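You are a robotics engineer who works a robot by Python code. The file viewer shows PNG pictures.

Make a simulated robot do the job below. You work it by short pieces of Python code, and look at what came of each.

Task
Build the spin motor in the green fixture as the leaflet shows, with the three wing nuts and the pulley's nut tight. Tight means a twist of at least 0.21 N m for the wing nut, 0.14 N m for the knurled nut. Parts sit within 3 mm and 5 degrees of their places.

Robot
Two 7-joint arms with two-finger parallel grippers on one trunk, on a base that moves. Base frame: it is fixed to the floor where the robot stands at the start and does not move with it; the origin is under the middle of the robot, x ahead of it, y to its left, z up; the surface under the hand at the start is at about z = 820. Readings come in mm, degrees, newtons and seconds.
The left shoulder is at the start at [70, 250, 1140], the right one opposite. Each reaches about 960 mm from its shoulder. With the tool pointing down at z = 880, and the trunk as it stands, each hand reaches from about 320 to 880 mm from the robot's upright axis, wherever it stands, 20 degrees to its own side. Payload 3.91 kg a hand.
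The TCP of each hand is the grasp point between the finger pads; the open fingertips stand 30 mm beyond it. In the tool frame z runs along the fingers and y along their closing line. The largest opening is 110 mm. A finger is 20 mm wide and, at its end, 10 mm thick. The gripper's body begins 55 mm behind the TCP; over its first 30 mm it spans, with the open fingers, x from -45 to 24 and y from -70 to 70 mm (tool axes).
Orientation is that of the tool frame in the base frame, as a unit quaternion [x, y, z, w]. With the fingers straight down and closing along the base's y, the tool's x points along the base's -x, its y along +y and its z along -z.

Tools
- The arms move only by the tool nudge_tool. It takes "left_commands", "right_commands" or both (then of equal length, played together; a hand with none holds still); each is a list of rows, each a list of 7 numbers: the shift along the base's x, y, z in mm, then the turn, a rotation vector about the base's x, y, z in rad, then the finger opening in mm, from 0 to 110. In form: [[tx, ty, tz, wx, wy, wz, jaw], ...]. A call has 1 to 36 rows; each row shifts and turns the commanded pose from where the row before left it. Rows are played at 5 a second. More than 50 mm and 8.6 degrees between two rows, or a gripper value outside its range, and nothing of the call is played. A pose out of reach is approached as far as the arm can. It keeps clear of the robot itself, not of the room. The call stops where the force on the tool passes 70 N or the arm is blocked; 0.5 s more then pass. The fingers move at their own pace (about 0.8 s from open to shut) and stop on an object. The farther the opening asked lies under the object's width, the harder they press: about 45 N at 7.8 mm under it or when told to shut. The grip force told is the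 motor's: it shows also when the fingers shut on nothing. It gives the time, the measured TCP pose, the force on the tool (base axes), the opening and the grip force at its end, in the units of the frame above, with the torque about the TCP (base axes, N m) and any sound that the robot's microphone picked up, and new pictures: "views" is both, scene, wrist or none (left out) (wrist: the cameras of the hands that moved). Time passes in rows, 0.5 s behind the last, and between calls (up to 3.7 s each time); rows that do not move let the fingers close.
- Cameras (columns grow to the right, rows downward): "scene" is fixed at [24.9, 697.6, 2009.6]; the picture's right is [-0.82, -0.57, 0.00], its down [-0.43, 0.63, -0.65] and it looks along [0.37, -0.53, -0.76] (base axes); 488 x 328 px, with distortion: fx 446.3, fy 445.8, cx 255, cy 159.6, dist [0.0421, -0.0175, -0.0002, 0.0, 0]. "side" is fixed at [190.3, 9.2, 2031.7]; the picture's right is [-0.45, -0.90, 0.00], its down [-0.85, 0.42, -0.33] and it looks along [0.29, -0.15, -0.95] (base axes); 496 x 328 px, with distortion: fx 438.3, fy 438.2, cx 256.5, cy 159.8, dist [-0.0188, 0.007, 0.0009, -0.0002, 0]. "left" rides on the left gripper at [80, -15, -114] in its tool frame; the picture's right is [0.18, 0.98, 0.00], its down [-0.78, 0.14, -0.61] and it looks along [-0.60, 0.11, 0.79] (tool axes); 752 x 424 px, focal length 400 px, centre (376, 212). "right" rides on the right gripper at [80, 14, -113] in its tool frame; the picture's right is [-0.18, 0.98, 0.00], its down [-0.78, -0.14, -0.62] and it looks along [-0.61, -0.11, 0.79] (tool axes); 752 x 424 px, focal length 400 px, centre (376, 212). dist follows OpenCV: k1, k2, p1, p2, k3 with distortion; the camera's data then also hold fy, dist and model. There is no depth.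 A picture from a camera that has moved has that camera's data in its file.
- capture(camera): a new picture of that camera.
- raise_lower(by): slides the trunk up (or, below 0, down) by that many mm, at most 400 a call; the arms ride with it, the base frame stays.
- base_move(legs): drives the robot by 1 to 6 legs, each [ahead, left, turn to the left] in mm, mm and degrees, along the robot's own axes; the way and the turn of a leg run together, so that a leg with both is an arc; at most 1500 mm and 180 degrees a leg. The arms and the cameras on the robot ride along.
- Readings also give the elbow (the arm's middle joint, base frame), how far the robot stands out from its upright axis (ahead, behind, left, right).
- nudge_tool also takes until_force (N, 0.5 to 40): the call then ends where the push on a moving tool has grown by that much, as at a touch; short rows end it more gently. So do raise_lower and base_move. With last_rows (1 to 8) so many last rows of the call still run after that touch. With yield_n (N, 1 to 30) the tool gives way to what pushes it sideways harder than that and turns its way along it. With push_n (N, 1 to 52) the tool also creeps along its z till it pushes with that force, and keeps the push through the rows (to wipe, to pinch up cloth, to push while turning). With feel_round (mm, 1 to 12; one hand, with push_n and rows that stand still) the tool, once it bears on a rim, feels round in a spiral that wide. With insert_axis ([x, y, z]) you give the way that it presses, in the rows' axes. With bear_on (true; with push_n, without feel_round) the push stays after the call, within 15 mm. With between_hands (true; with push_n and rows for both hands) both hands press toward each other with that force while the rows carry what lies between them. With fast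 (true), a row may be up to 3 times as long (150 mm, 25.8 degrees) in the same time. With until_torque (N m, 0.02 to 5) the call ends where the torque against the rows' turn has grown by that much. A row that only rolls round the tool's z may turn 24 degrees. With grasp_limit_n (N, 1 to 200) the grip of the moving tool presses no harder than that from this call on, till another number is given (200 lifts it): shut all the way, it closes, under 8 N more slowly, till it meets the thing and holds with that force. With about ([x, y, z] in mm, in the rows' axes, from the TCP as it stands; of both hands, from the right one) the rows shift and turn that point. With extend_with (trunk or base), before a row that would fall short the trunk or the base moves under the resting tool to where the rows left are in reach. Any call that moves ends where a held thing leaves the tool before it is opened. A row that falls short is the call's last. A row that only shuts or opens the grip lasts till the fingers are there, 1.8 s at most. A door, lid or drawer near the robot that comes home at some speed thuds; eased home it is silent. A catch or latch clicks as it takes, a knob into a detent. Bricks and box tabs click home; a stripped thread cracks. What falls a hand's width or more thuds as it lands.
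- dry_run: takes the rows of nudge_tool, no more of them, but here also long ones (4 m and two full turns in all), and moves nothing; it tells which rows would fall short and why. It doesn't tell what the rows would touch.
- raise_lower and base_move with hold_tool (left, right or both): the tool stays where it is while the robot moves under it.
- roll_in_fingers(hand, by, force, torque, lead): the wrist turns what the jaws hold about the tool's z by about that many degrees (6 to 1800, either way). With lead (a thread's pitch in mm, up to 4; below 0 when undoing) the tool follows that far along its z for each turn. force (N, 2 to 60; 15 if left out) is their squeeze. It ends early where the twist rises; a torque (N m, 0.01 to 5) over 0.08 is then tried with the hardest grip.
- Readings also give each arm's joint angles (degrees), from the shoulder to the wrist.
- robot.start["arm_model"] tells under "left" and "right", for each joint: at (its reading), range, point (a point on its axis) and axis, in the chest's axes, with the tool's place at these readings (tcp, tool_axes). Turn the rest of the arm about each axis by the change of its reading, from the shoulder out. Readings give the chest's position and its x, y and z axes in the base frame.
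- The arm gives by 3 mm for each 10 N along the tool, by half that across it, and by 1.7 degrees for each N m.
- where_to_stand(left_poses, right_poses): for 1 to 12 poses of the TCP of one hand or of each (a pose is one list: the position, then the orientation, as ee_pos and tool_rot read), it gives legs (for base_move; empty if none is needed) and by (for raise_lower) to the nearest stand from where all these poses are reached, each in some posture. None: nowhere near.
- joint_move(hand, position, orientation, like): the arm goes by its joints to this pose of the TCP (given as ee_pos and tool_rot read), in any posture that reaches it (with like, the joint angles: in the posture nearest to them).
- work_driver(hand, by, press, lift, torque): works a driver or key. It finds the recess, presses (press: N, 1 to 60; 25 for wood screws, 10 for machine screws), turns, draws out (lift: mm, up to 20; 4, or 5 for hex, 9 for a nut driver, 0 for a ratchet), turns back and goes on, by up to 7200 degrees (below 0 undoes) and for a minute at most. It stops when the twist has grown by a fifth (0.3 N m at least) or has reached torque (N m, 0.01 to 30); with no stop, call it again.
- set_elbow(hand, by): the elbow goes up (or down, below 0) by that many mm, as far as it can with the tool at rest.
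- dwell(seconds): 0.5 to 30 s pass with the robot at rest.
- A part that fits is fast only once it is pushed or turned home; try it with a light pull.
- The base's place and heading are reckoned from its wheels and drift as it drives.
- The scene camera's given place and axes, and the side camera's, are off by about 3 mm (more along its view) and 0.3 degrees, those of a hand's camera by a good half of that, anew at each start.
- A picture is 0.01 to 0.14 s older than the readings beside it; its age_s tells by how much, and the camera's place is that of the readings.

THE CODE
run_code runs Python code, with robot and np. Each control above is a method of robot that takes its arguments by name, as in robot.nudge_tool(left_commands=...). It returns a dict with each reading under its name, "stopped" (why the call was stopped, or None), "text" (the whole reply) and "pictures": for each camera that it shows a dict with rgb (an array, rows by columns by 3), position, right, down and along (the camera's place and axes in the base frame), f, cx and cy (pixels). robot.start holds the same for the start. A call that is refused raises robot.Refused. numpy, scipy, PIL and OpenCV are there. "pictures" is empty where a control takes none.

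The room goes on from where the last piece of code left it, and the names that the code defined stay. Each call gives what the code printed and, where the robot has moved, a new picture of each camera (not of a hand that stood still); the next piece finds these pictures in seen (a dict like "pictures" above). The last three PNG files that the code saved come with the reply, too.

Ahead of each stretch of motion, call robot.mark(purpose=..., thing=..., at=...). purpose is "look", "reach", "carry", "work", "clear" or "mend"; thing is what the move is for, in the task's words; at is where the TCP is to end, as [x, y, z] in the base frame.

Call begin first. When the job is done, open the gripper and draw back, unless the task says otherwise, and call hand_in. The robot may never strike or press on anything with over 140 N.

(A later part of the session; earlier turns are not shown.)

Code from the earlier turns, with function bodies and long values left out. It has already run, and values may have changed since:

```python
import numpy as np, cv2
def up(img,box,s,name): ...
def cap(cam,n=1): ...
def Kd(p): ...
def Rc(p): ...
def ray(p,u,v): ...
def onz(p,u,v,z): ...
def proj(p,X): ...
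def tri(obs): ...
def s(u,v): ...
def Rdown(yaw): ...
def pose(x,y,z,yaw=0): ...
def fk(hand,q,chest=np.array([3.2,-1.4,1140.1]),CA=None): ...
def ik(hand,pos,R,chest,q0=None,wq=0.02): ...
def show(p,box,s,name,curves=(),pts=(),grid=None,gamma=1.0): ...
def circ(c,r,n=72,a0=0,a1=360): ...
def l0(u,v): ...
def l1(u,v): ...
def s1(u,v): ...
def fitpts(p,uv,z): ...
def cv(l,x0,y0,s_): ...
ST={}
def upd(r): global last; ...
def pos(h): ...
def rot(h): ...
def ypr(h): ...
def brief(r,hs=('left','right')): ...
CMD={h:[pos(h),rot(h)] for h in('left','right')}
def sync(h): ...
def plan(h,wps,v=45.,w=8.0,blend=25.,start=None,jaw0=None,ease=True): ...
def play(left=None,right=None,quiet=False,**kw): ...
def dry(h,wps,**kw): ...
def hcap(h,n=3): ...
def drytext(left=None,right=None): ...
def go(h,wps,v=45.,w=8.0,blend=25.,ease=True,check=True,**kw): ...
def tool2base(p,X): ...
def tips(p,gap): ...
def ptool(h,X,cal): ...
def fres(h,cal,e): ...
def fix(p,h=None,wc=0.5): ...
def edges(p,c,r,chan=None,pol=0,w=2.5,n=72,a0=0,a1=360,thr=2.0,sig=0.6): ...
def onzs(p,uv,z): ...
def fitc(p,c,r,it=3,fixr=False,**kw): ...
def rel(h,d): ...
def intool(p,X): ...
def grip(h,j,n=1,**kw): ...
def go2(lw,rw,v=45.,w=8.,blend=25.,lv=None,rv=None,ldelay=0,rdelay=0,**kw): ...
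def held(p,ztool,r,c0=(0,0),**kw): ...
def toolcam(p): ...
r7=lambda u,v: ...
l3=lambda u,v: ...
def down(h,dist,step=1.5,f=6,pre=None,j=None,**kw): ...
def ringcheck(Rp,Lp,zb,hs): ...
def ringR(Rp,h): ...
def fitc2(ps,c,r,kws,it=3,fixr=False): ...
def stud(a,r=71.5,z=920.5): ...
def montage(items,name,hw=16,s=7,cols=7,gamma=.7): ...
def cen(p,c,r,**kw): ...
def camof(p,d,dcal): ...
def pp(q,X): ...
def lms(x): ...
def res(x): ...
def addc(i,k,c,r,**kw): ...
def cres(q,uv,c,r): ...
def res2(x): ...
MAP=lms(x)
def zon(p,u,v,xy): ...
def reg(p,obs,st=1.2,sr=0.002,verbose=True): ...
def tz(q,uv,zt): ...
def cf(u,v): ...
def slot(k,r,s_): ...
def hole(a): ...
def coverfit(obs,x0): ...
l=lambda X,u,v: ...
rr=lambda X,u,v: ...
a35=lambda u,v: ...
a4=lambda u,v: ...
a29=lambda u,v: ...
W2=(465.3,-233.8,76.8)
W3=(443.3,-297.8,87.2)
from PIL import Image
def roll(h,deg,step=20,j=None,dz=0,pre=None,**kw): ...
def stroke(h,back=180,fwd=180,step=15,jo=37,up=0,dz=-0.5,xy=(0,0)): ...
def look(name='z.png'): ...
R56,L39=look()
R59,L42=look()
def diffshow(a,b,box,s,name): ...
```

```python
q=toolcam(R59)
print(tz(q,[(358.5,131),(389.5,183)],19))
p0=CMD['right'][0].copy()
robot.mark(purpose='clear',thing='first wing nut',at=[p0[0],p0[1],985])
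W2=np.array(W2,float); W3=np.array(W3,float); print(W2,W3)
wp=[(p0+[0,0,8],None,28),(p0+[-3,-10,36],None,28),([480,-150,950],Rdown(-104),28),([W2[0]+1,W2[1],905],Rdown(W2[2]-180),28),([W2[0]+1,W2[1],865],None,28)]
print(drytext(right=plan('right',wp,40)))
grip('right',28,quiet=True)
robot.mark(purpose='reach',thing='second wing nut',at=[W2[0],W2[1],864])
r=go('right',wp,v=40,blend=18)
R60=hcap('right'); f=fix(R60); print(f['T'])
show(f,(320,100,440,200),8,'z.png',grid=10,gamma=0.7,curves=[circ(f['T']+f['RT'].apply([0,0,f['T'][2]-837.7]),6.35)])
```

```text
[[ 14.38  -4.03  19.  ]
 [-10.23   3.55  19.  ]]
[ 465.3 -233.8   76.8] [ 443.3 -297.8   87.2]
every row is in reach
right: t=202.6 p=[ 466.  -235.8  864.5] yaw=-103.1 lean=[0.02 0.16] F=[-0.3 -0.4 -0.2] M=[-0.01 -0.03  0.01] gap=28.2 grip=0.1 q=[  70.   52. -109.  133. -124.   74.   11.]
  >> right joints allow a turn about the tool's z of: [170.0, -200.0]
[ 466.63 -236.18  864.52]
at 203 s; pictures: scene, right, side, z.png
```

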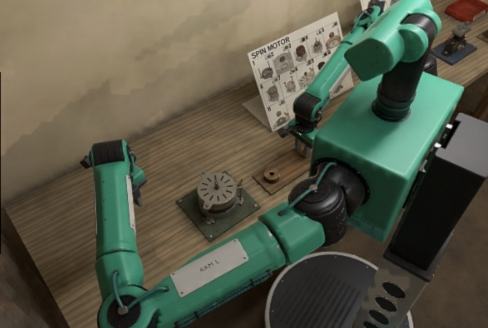

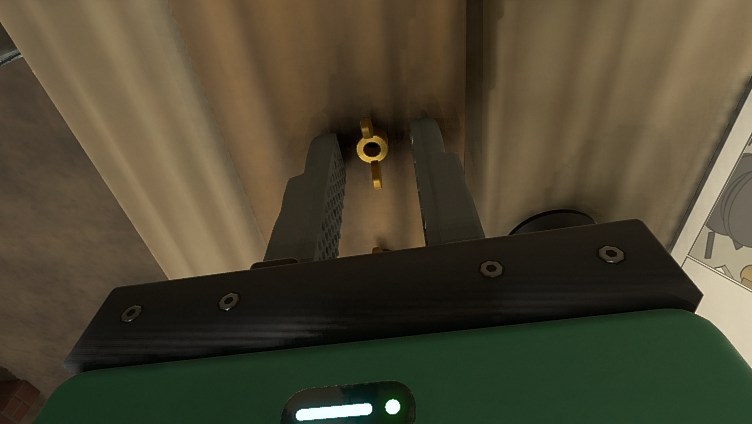

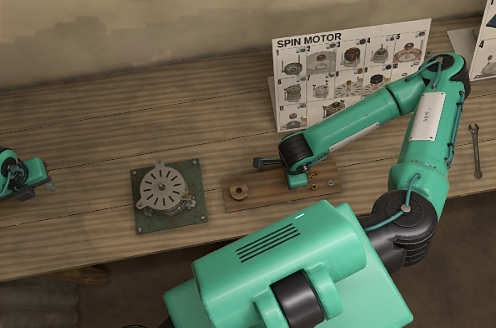

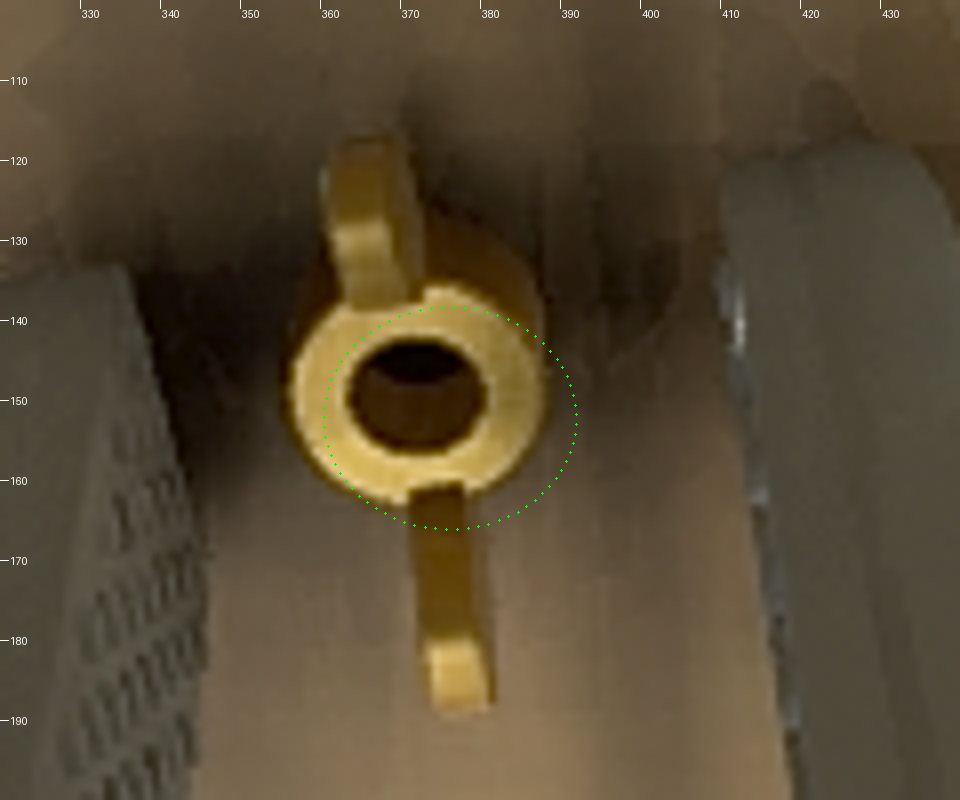

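```python
def centre_close(h,p,uv,zt,dz=0,lim=25,j1=22,j2=16):
    q=toolcam(p); t=tz(q,[uv],zt)[0]; d=fix(p)['RT'].apply([t[0],t[1],0]); print('tool',t,'shift',d)
    return play(**{h:[[d[0]/2,d[1]/2,dz/2,0,0,0,j1],[d[0]/2,d[1]/2,dz/2,0,0,0,j2],[0,0,0,0,0,0,0]]},grasp_limit_n=lim)
r=centre_close('right',R60,(372.0,149.3),26.8,dz=-0.8)
R61=hcap('right'); f=fix(R61); print(f['T'])
show(f,(320,100,440,200),8,'z.png',grid=10,gamma=0.7,curves=[circ(f['T']+f['RT'].apply([0,0,26]),6.35)])
sF=MAP['sF']+[0,-0.8,0]
p0=CMD['right'][0].copy()
wp=[([p0[0],p0[1],905],None,None),([520,-140,985],Rdown(-40),None),([sF[0]-10,sF[1]-40,995],Rdown(50),None),([sF[0],sF[1],982],Rdown(65),None)]
print(drytext(right=plan('right',wp,40,w=8.5)))
for y in (60,70,80): print(y,ik('right',[sF[0],sF[1],950],Rdown(y),np.array(ST['chest position']),q0=[78,8,-97,109,-104,86,-150]))
```

```text
tool [ 1.81 -1.42 26.8 ] shift [-0.97  2.08  0.  ]
right: t=203.8 p=[ 465.5 -233.7  863.7] yaw=-102.9 lean=[-0.32  0.04] F=[ 0.4 -0.3 -0.3] M=[0.02 0.02 0.02] gap=12.2 grip=21.6 q=[  70.   52. -109.  133. -124.   75.   11.]
  >> right joints allow a turn about the tool's z of: [170.0, -200.0]
[ 465.38 -234.29  863.56]
every row is in reach
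60 (array([  80.28,    3.35,  -96.24,   86.35,  -99.33,   82.68, -155.88]), np.float64(0.007911644965536169))
70 (array([  81.06,    3.26,  -97.18,   86.35,  -98.51,   81.85, -165.75]), np.float64(0.012543124754329844))
80 (array([  90.49,    1.26, -108.58,   87.64,  -90.07,   71.38, -172.  ]), np.float64(7.49855435618566))
at 204 s; pictures: scene, right, side, z.png
```

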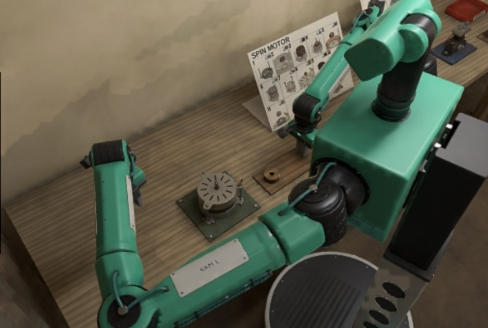

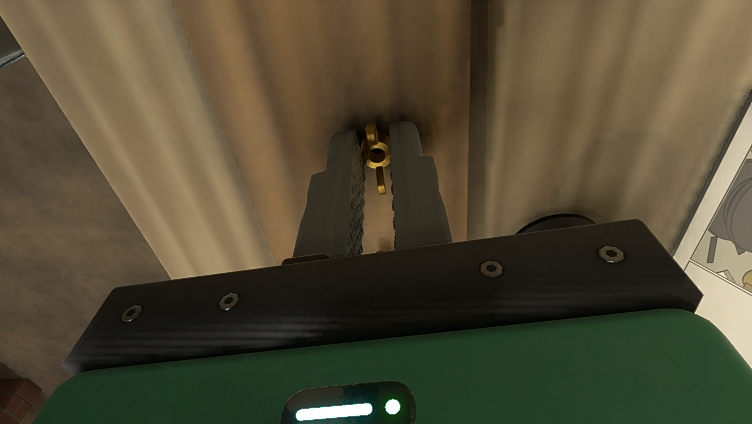

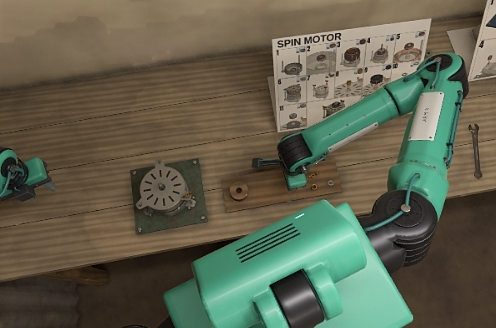

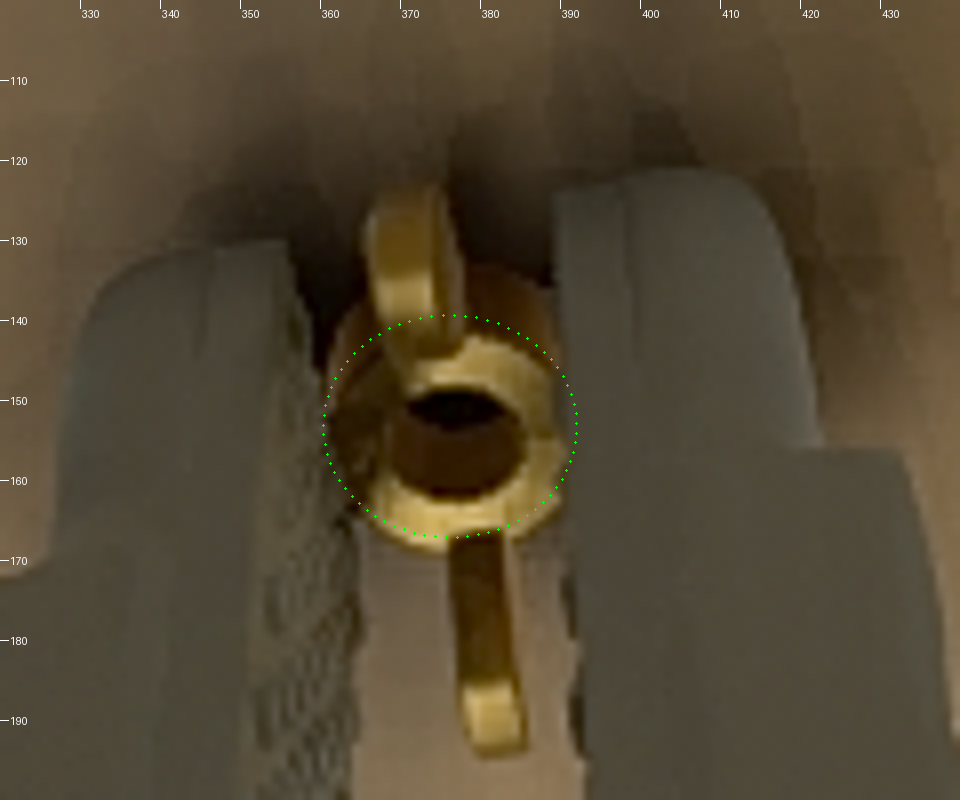

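```python
sL=MAP['sL']+[0,-0.6,0]
for y in (70,80,90): print(y,ik('right',[sL[0],sL[1],950],Rdown(y),np.array(ST['chest position']),q0=[78,8,-97,109,-104,86,-150]))
p0=CMD['right'][0].copy()
wp=[([p0[0],p0[1],900],None,None),([495,-120,985],Rdown(-50),None),([540,90,1003],Rdown(45),None),([sL[0],sL[1],998],Rdown(76),None),([sL[0],sL[1],981],None,None)]
robot.mark(purpose='carry',thing='second wing nut to its stud',at=[sL[0],sL[1],952])
r=go('right',wp,v=40,w=8.5,blend=20)
R62=hcap('right'); L43=hcap('left')
f=fix(R62); print(f['T'])
show(f,(340,85,410,175),11,'z.png',grid=10,gamma=0.7,curves=[circ(sL,2.2),circ(f['T']+f['RT'].apply([-0.9,0.1,26]),3.3)])
show(fix(L43),(560,190,650,280),10,'z2.png',grid=10,gamma=0.7,curves=[circ(sL,2.2),circ(f['T']+f['RT'].apply([-0.9,0.1,34]),6.35)])
```

```text
70 (array([  78.87,   -8.84,  -97.02,   86.02, -100.67,   84.06, -153.91]), np.float64(0.008980014274853787))
80 (array([  79.69,   -8.95,  -97.83,   86.02,  -99.8 ,   83.19, -163.75]), np.float64(0.012650612363533329))
90 (array([  89.06,  -10.94, -107.1 ,   86.39,  -90.26,   73.03, -172.  ]), np.float64(2.1802550227473407))
right: t=209.2 p=[561.8 164.7 979.5] yaw=76.0 lean=[-0.09 -0.07] F=[-0.6 -0.6  0.4] M=[ 0.   -0.05 -0.03] gap=12.2 grip=21.4 q=[  87.   -9. -100.   88.  -92.   80. -159.]
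  >> right joints allow a turn about the tool's z of: [330.0, -10.0]
[560.7  164.16 979.26]
at 209 s; pictures: scene, right, side, z.png, z2.png
```

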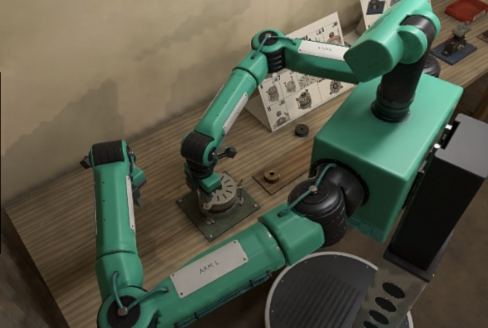

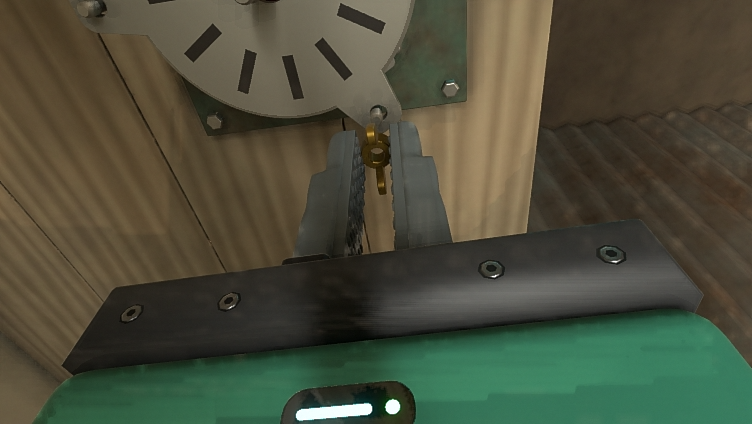

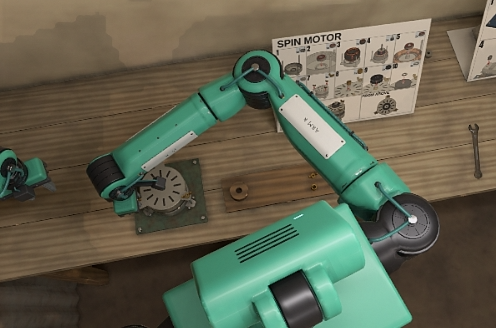

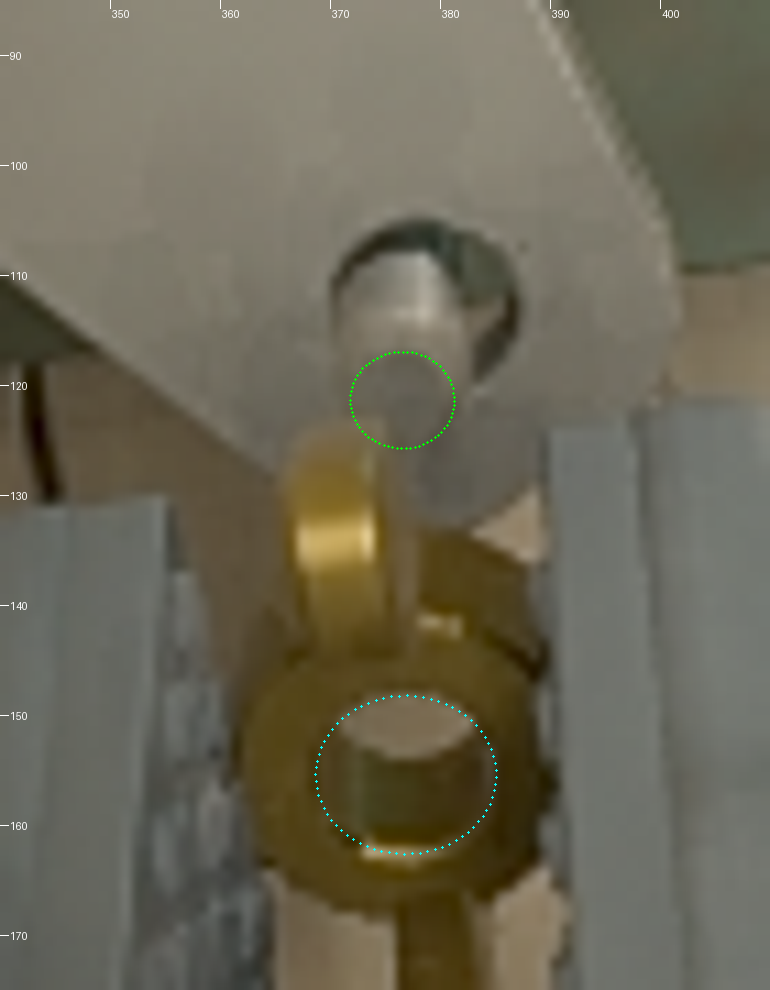

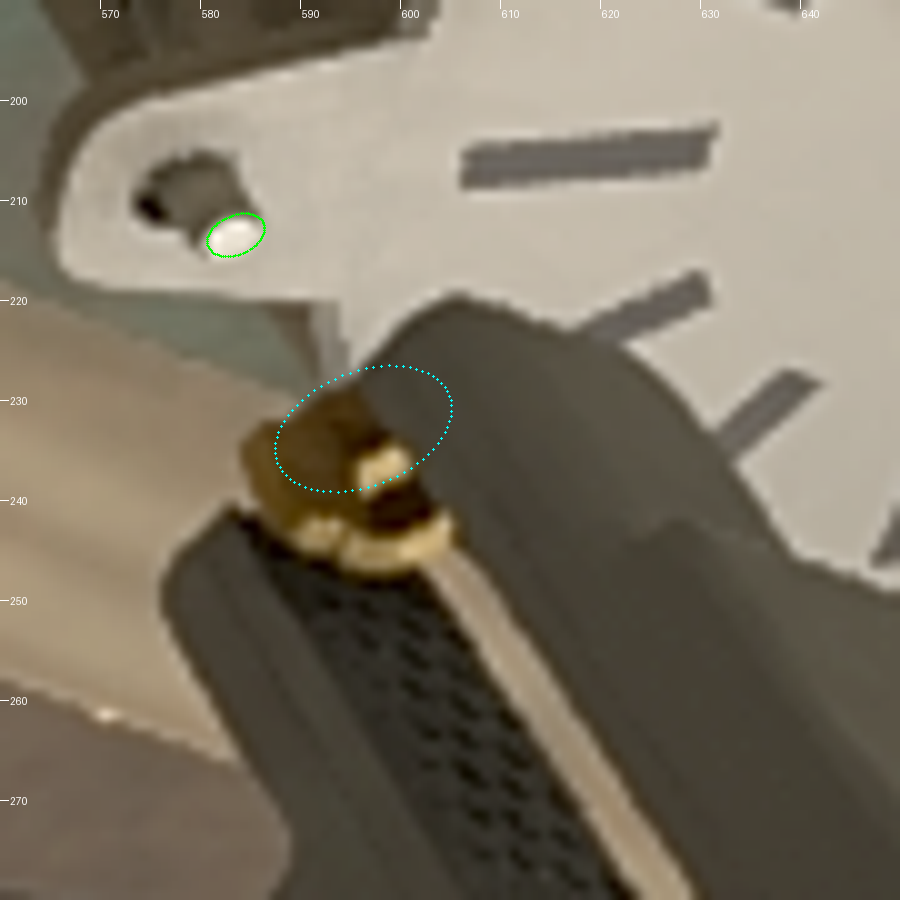

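```python
rows=[[0,0,-6,0,0,0,0],[0,0,-7,0,0,0,0],[0,0,-5,0,0,0,0],[0,0,-3,0,0,0,0]]+[[0,0,-1.2,0,0,0,0]]*9
r=play(right=rows,until_force=3)
R63,L44=look()
```

```text
right: t=212.2 p=[560.3 164.2 951.2] yaw=76.0 lean=[-0.04 -0.32] F=[-0.9 -1.7 -0.6] M=[-0.07 -0.02  0.01] gap=11.8 grip=26.5 q=[  85.  -10. -102.   86.  -94.   78. -159.]
  >> right joints allow a turn about the tool's z of: [350.0, -10.0] | stopped in row 12 (right hand): the force on the tool changed by as much as was asked; the commanded pose now lies on the row's line, as far along as the tool got
  STOPPED: stopped in row 12 (right hand): the force on the tool changed by as much as was asked; the commanded pose now lies on the row's line, as far along as the tool got
T [559.98 164.15 951.48]
at 212 s; pictures: scene, right, side, z.png, z2.png
```

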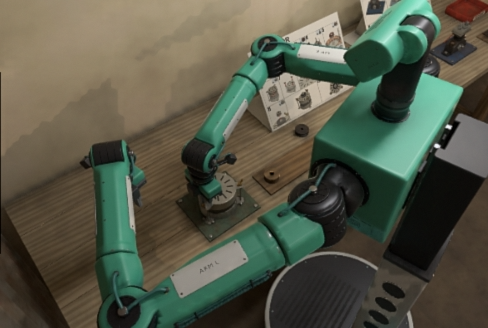

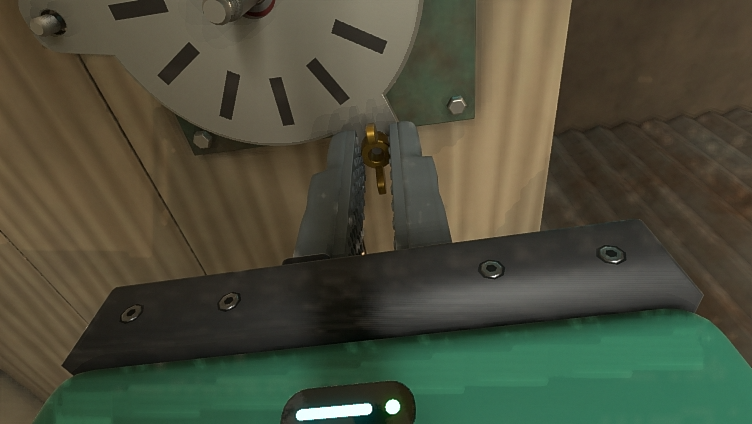

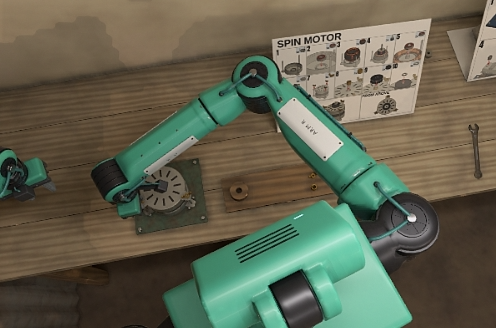

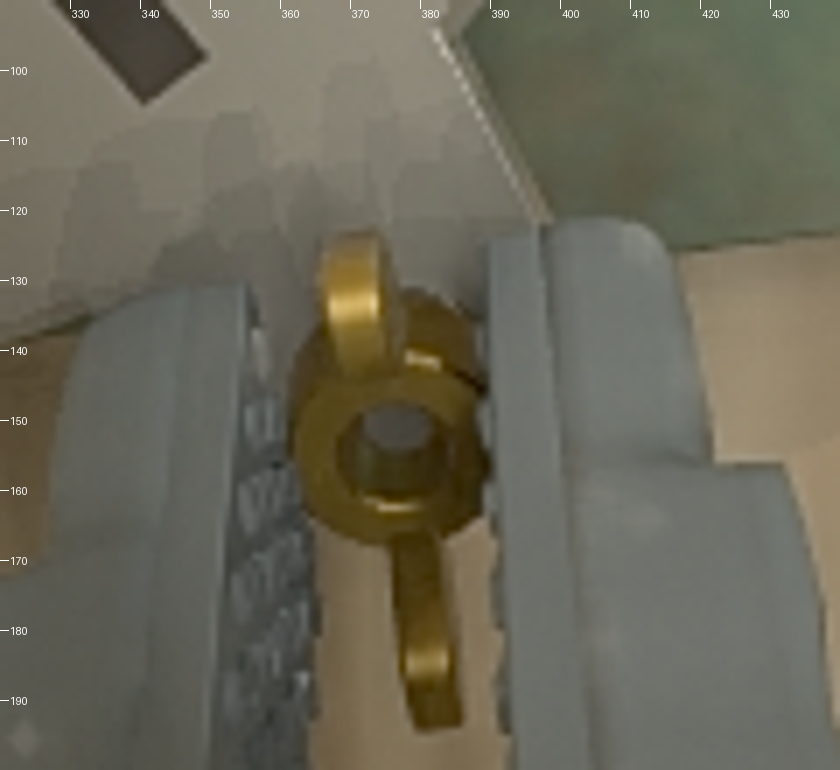

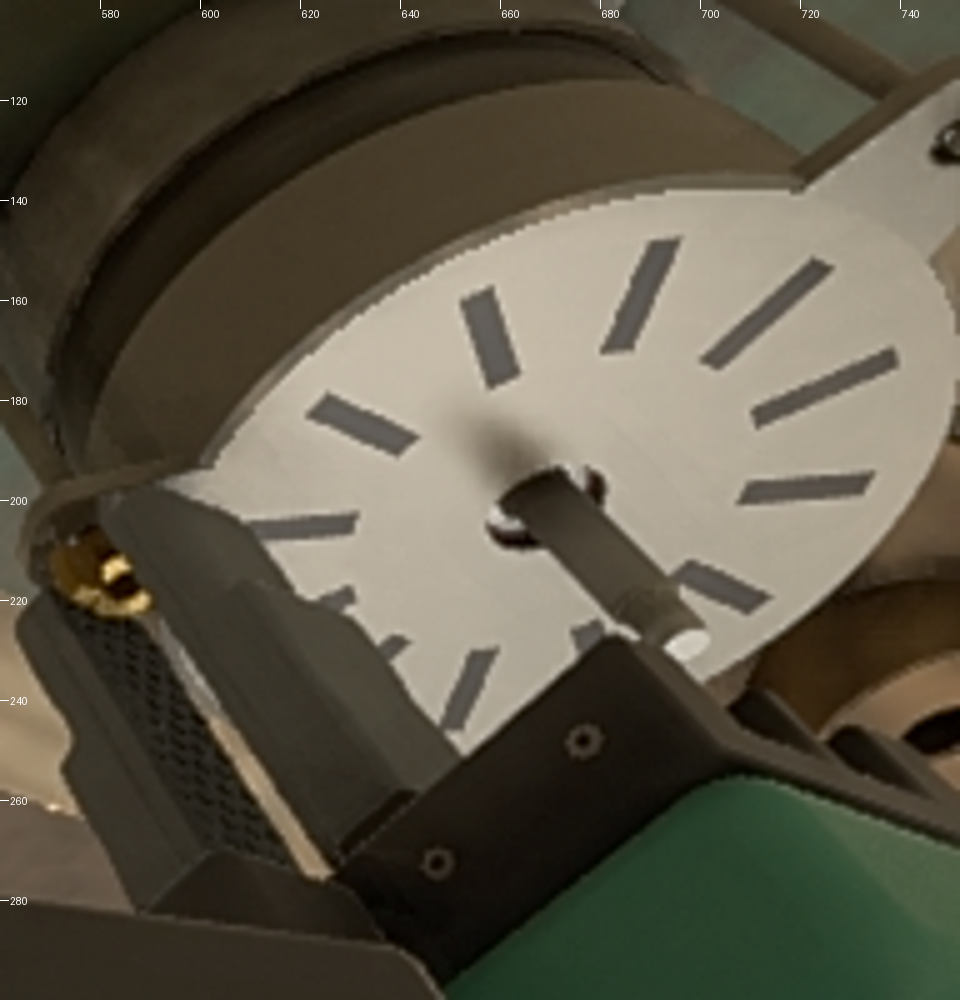

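```python
robot.mark(purpose='work',thing='run the second wing nut down',at=[560.4,164.8,948.5])
r=play(right=roll('right',290,21),push_n=3,until_torque=0.12)
R64,L45=look()
```

```text
right: t=215.6 p=[561.7 164.2 952.2] yaw=145.8 lean=[0.25 0.04] F=[2.3 1.5 1.8] M=[ 0.06 -0.06  0.03] gap=11.8 grip=26.9 q=[  75.   -8.  -92.   87. -105.   89.  130.]
  >> right joints allow a turn about the tool's z of: [60.0, -300.0]
T [560.29 163.87 952.06]
at 216 s; pictures: scene, right, side, z.png, z2.png
```

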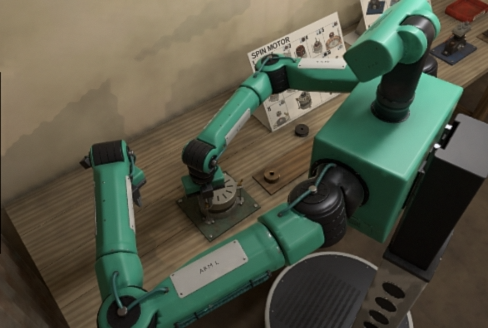

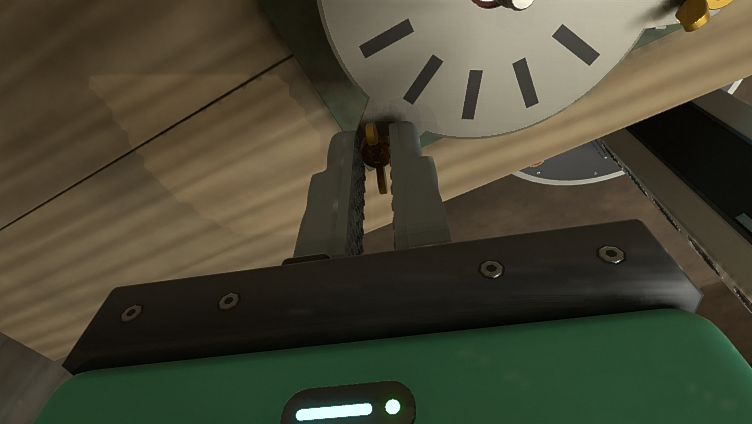

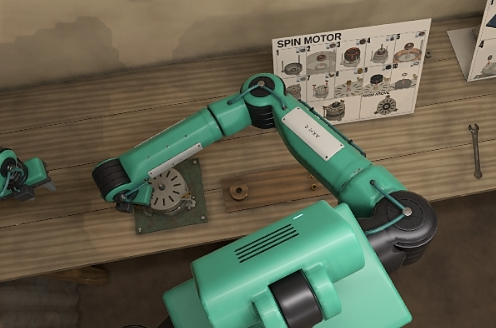

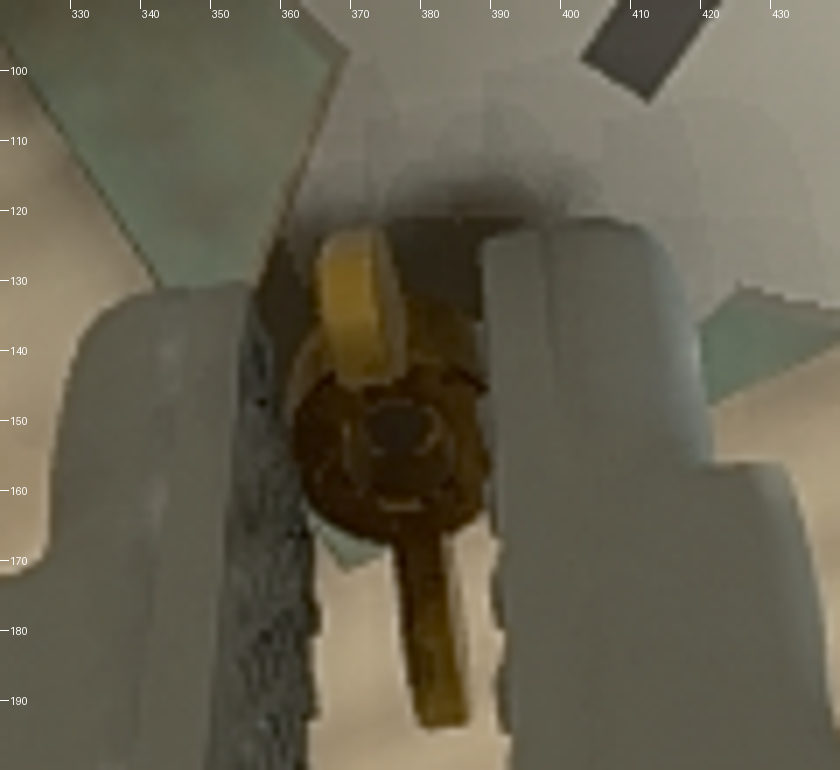

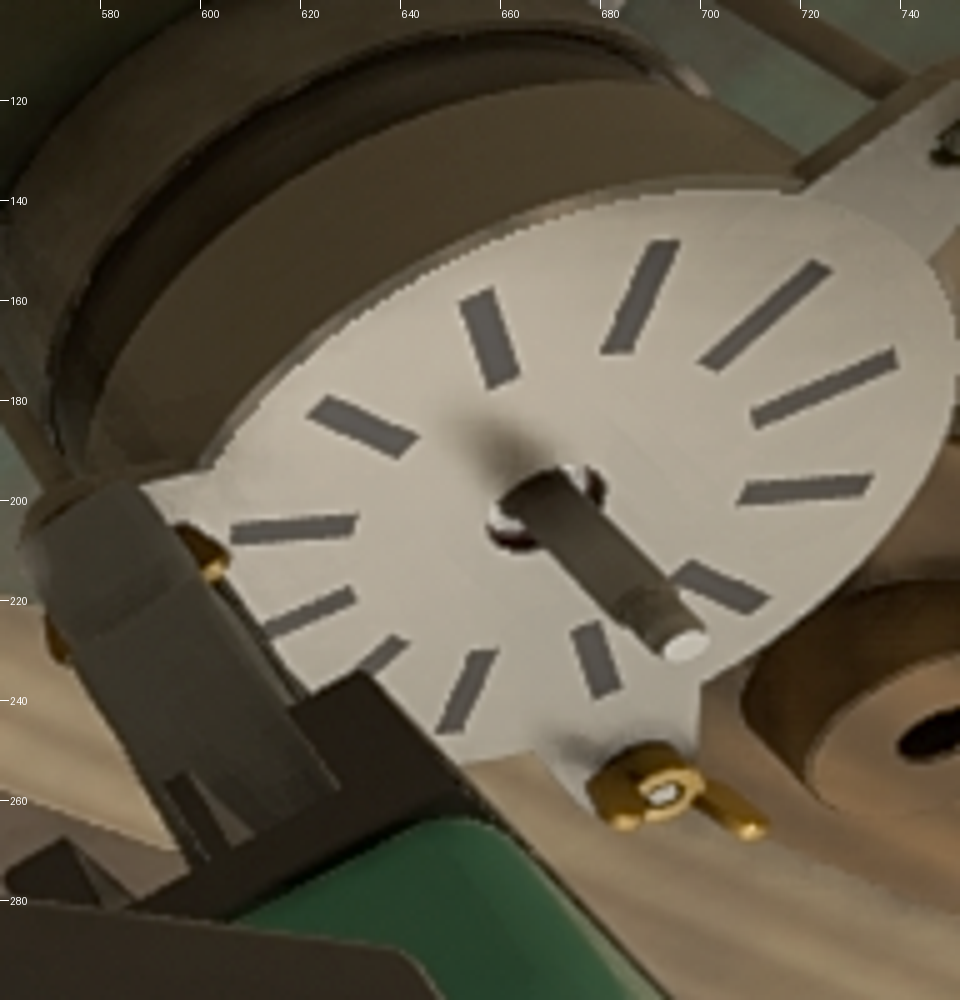

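```python
def stroke(h,back=180,fwd=180,step=22.5,jo=40,dz=-0.45,xy=(0,0)):
    rows=[[0,0,0,0,0,0,jo]]
    b=roll(h,-back,23.5,j=jo); b[-1][6]=32
    rows+=b+[[xy[0],xy[1],dz,0,0,0,20],[0,0,0,0,0,0,0]]
    return rows+roll(h,fwd,step,j=0)
HIST=[]
for k in range(5):
    r=play(right=stroke('right',180,180,xy=(0.3,0.3) if k==0 else (0,0),dz=-0.1 if k==0 else -0.5),until_torque=0.1)
    HIST.append(hcap('right',1))
    if r['stopped']: break
R65,L46=look()
ims=[show(p,(345,110,410,200),4,None,gamma=0.6) for p in HIST]
W=sum(i.width for i in ims); M=Image.new('RGB',(W,ims[0].height)); x=0
for i in ims: M.paste(i,(x,0)); x+=i.width
M.save('z3.png')
```

```text
right: t=221.1 p=[561.1 165.1 948.8] yaw=146.0 lean=[-0.22  0.07] F=[-4.1  1.5 -0.3] M=[0.08 0.09 0.05] gap=11.9 grip=25.0 q=[  75.   -8.  -93.   86. -104.   88.  130.]
  >> right joints allow a turn about the tool's z of: [60.0, -300.0]
right: t=227.0 p=[561.2 165.3 948.8] yaw=145.9 lean=[-0.29 -0.15] F=[-3.5  1.1  0. ] M=[0.03 0.07 0.04] gap=11.9 grip=24.9 q=[  75.   -9.  -93.   86. -104.   88.  129.]
  >> right joints allow a turn about the tool's z of: [60.0, -300.0]
right: t=233.0 p=[561.3 165.7 948. ] yaw=145.8 lean=[-0.22  0.07] F=[-2.6  0.3  0.3] M=[0.05 0.09 0.02] gap=11.9 grip=25.5 q=[  76.   -8.  -94.   86. -104.   88.  130.]
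  >> right joints allow a turn about the tool's z of: [60.0, -300.0]
right: t=238.6 p=[561.3 165.8 947.9] yaw=145.7 lean=[-0.22  0.07] F=[-1.8  0.9  0.3] M=[-0.07  0.13 -0.02] gap=11.9 grip=26.8 q=[  76.   -8.  -94.   86. -104.   88.  130.]
  >> right joints allow a turn about the tool's z of: [60.0, -300.0]
right: t=244.3 p=[561.4 165.5 947.6] yaw=145.9 lean=[-0.08  0.14] F=[-2.8  1.6  0. ] M=[0.07 0.11 0.01] gap=11.9 grip=23.3 q=[  76.   -8.  -94.   86. -104.   87.  130.]
  >> right joints allow a turn about the tool's z of: [60.0, -300.0]
T [560.6  164.88 947.8 ]
at 244 s; pictures: scene, right, side, z.png, z2.png, z3.png
```

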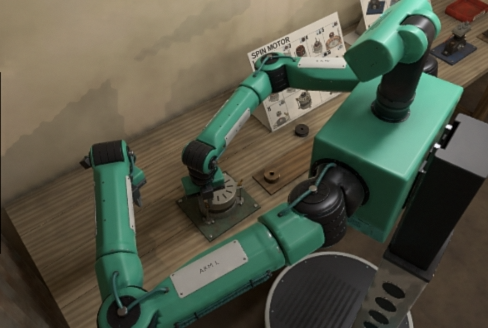

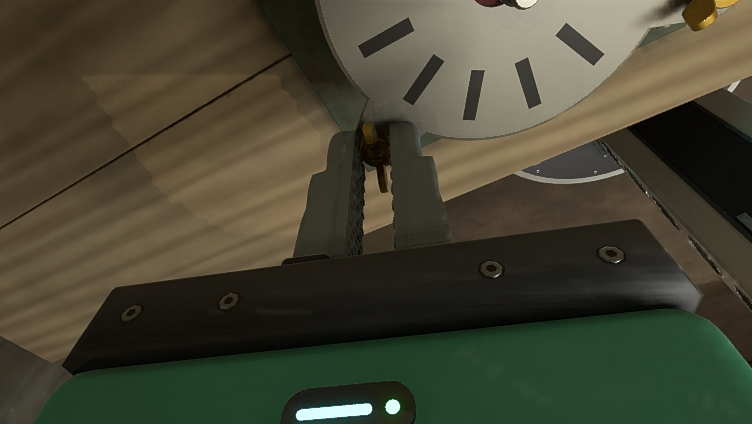

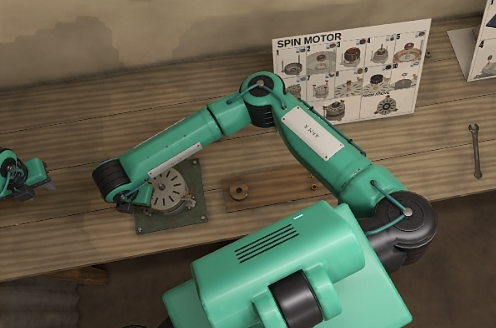

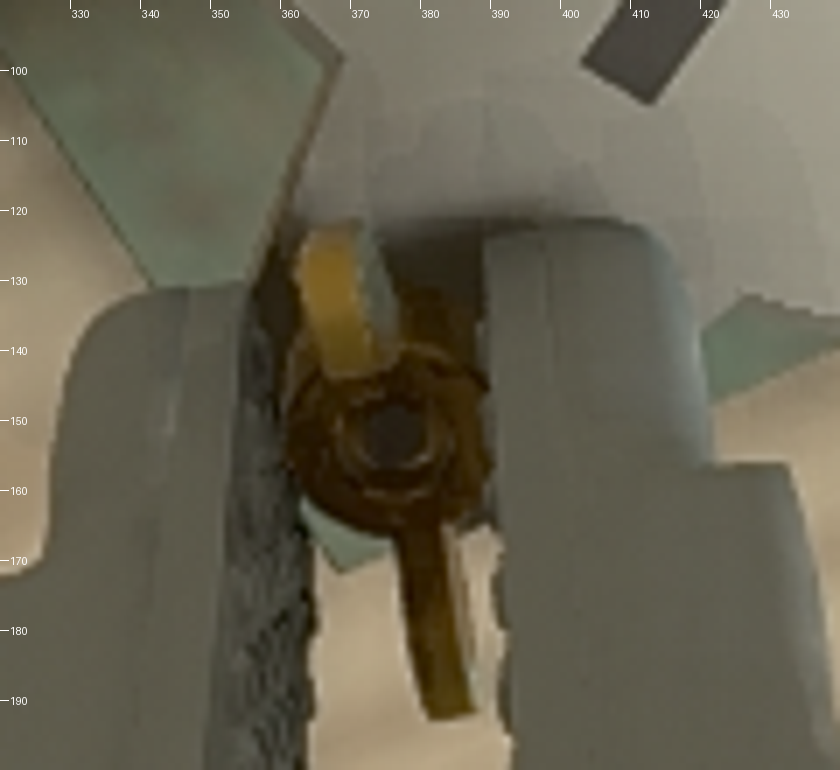

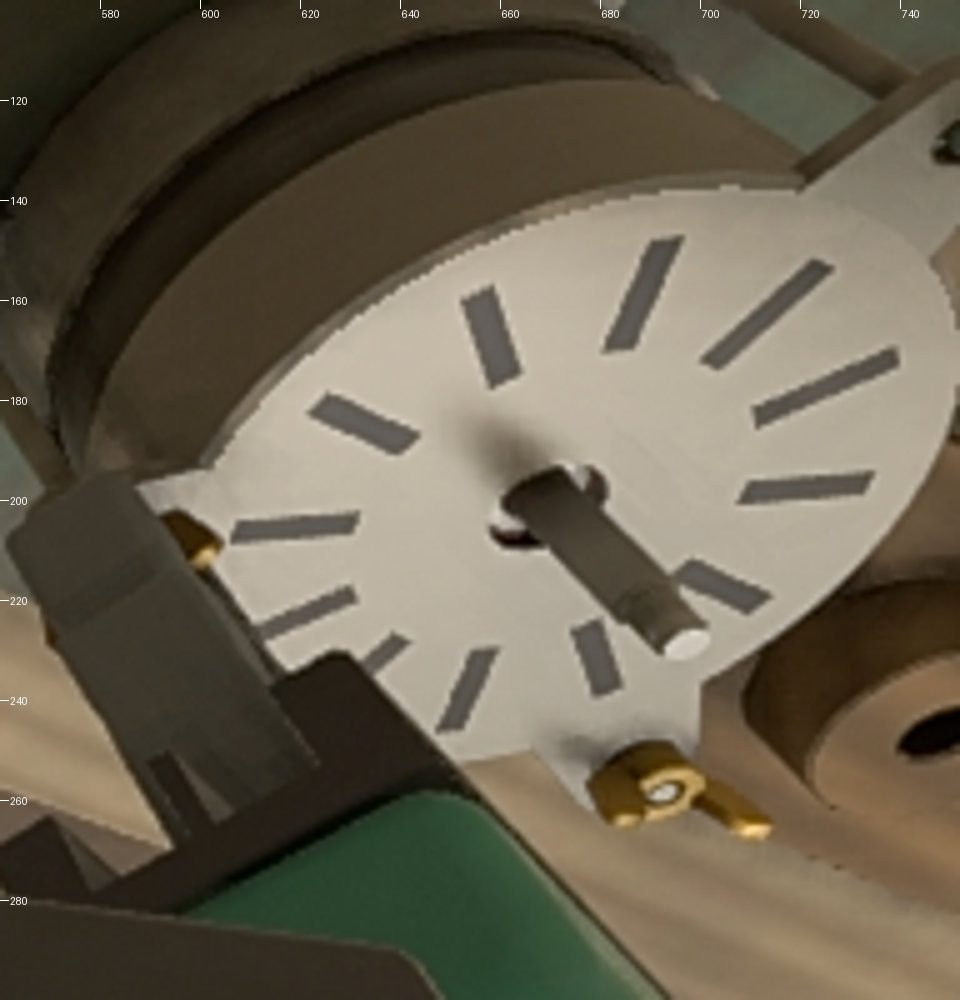

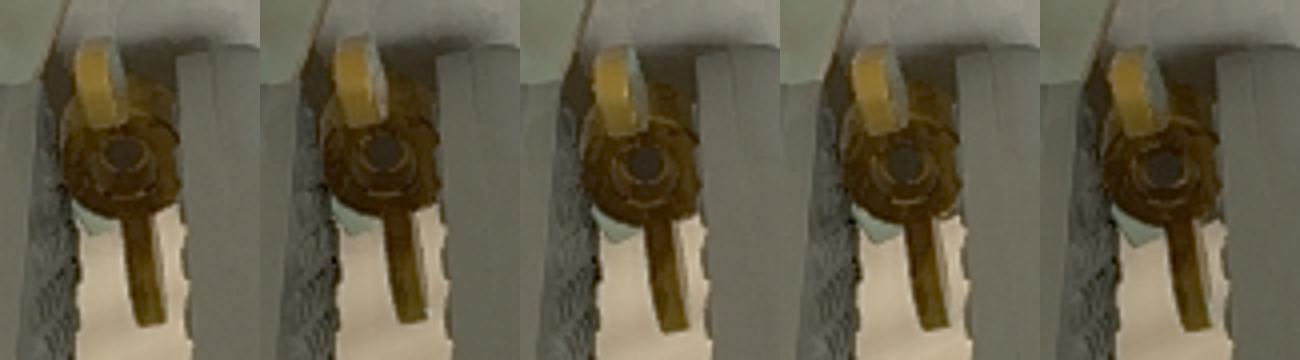

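```python
r=play(right=stroke('right',185,205,step=19,xy=(-0.5,0.2),dz=-0.3),until_torque=0.08)
R66,L47=look()
diffshow(L46,L47,(560,100,752,300),5,'z3.png')
```

```text
right: t=250.4 p=[563.3 164.8 947.4] yaw=125.7 lean=[-0.1 -0.2] F=[-0.8 -1.9 -0.1] M=[-0.01 -0.03  0.02] gap=11.9 grip=24.9 q=[  74.   -9.  -93.   86. -105.   89.  149.]
  >> right joints allow a turn about the tool's z of: [40.0, -320.0]
T [561.33 164.42 947.67]
at 250 s; pictures: scene, right, side, z.png, z2.png, z3.png
```

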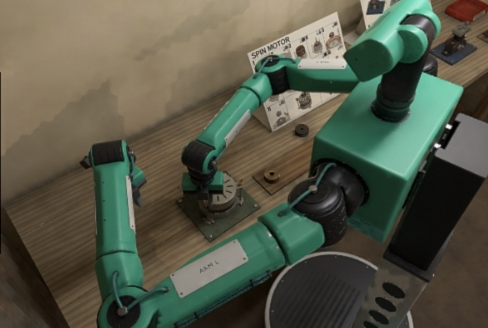

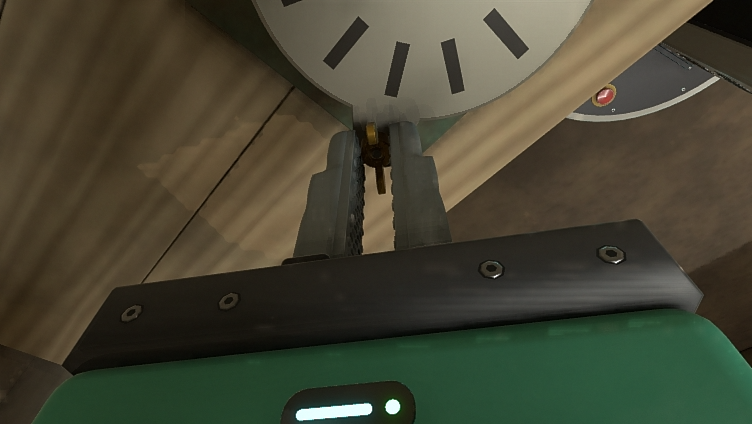

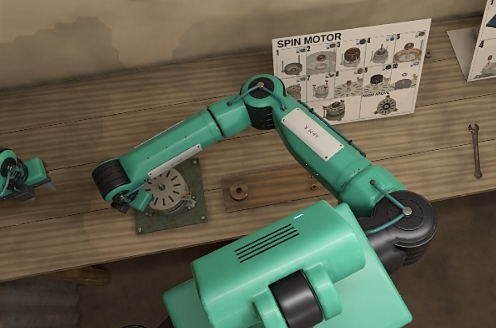

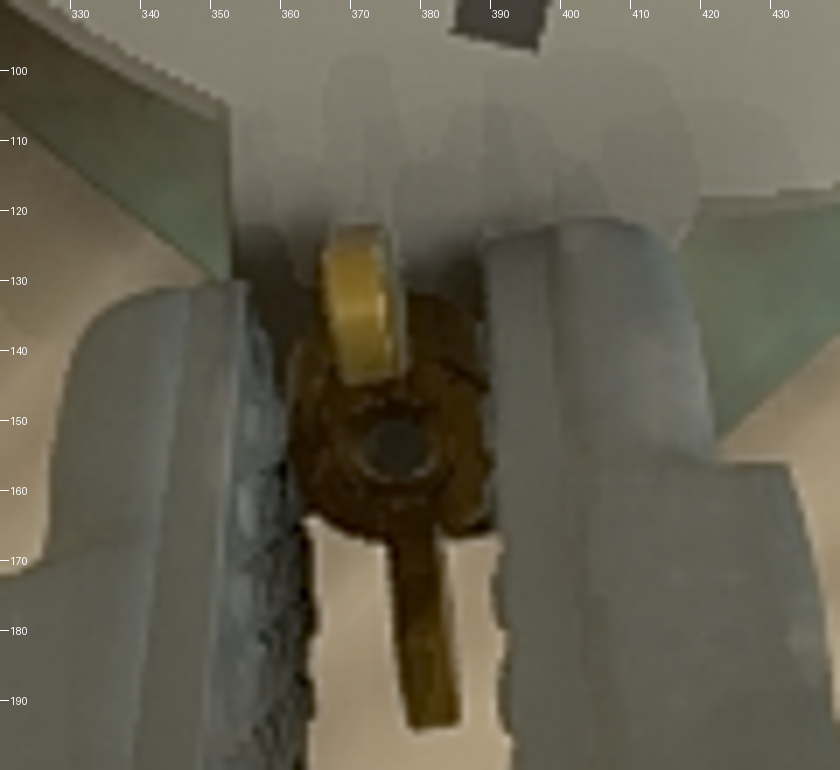

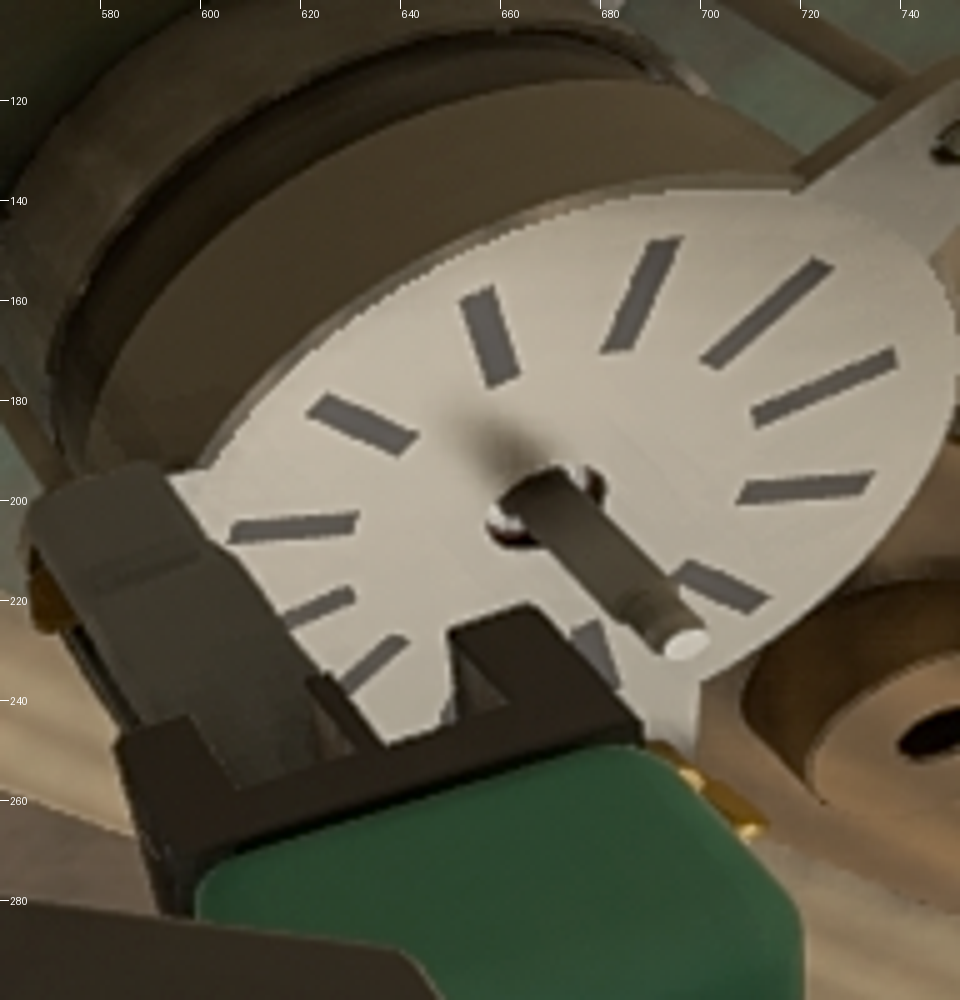

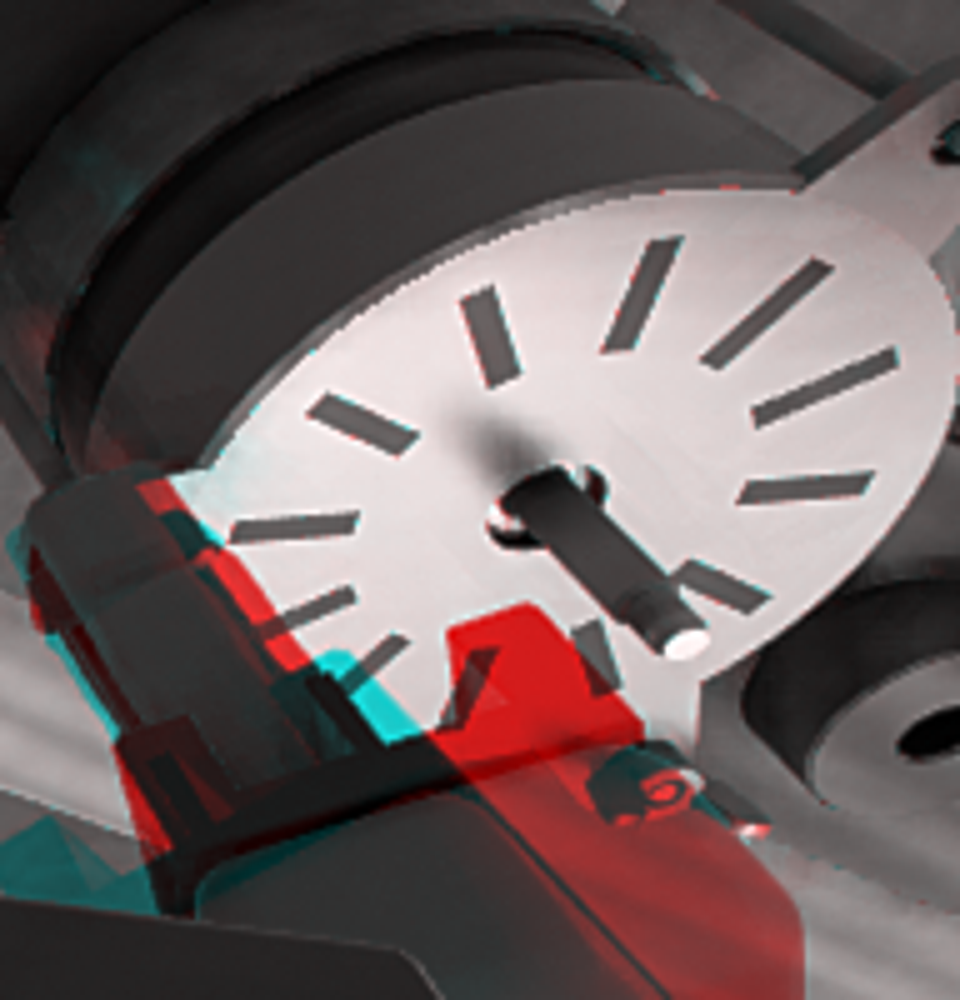

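```python
NUTYAW={'sR':92.,'sL':125.7}
p0=CMD['right'][0].copy()
wp=[(p0+[0,0,10],None,26),(p0+[-6,-6,45],Rdown(135),26),([525,60,1000],Rdown(180),24),([490,-120,965],Rdown(235),22),([W3[0]+8,W3[1]+25,900],Rdown(-85),21),([W3[0]+0.5,W3[1]+1,886],Rdown(-82),21)]
print(drytext(right=plan('right',wp,42,w=8.5)))
robot.mark(purpose='clear',thing='second wing nut',at=[p0[0],p0[1],990])
grip('right',26,quiet=True)
robot.mark(purpose='reach',thing='third wing nut',at=[W3[0],W3[1],864])
r=go('right',wp,v=42,w=8.5,blend=18)
R67=hcap('right'); f=fix(R67); print(f['T'])
show(f,(260,70,480,220),4.5,'z.png',grid=10,gamma=0.7,curves=[circ([W3[0],W3[1],837.7],6.35),circ([414,-285,842],7.5),circ([414,-285,830],7.5),circ([403,-334,839],8)])
```

```text
every row is in reach
right: t=255.4 p=[ 444.4 -298.   885.2] yaw=-82.0 lean=[ 0.33 -0.14] F=[0.1 0.  0.3] M=[ 0.   -0.02  0.  ] gap=21.9 grip=0.1 q=[  81.   63. -122.  139. -124.   69.  -14.]
  >> right joints allow a turn about the tool's z of: [190.0, -160.0]
[ 443.6  -298.13  884.1 ]
at 255 s; pictures: scene, right, side, z.png
```

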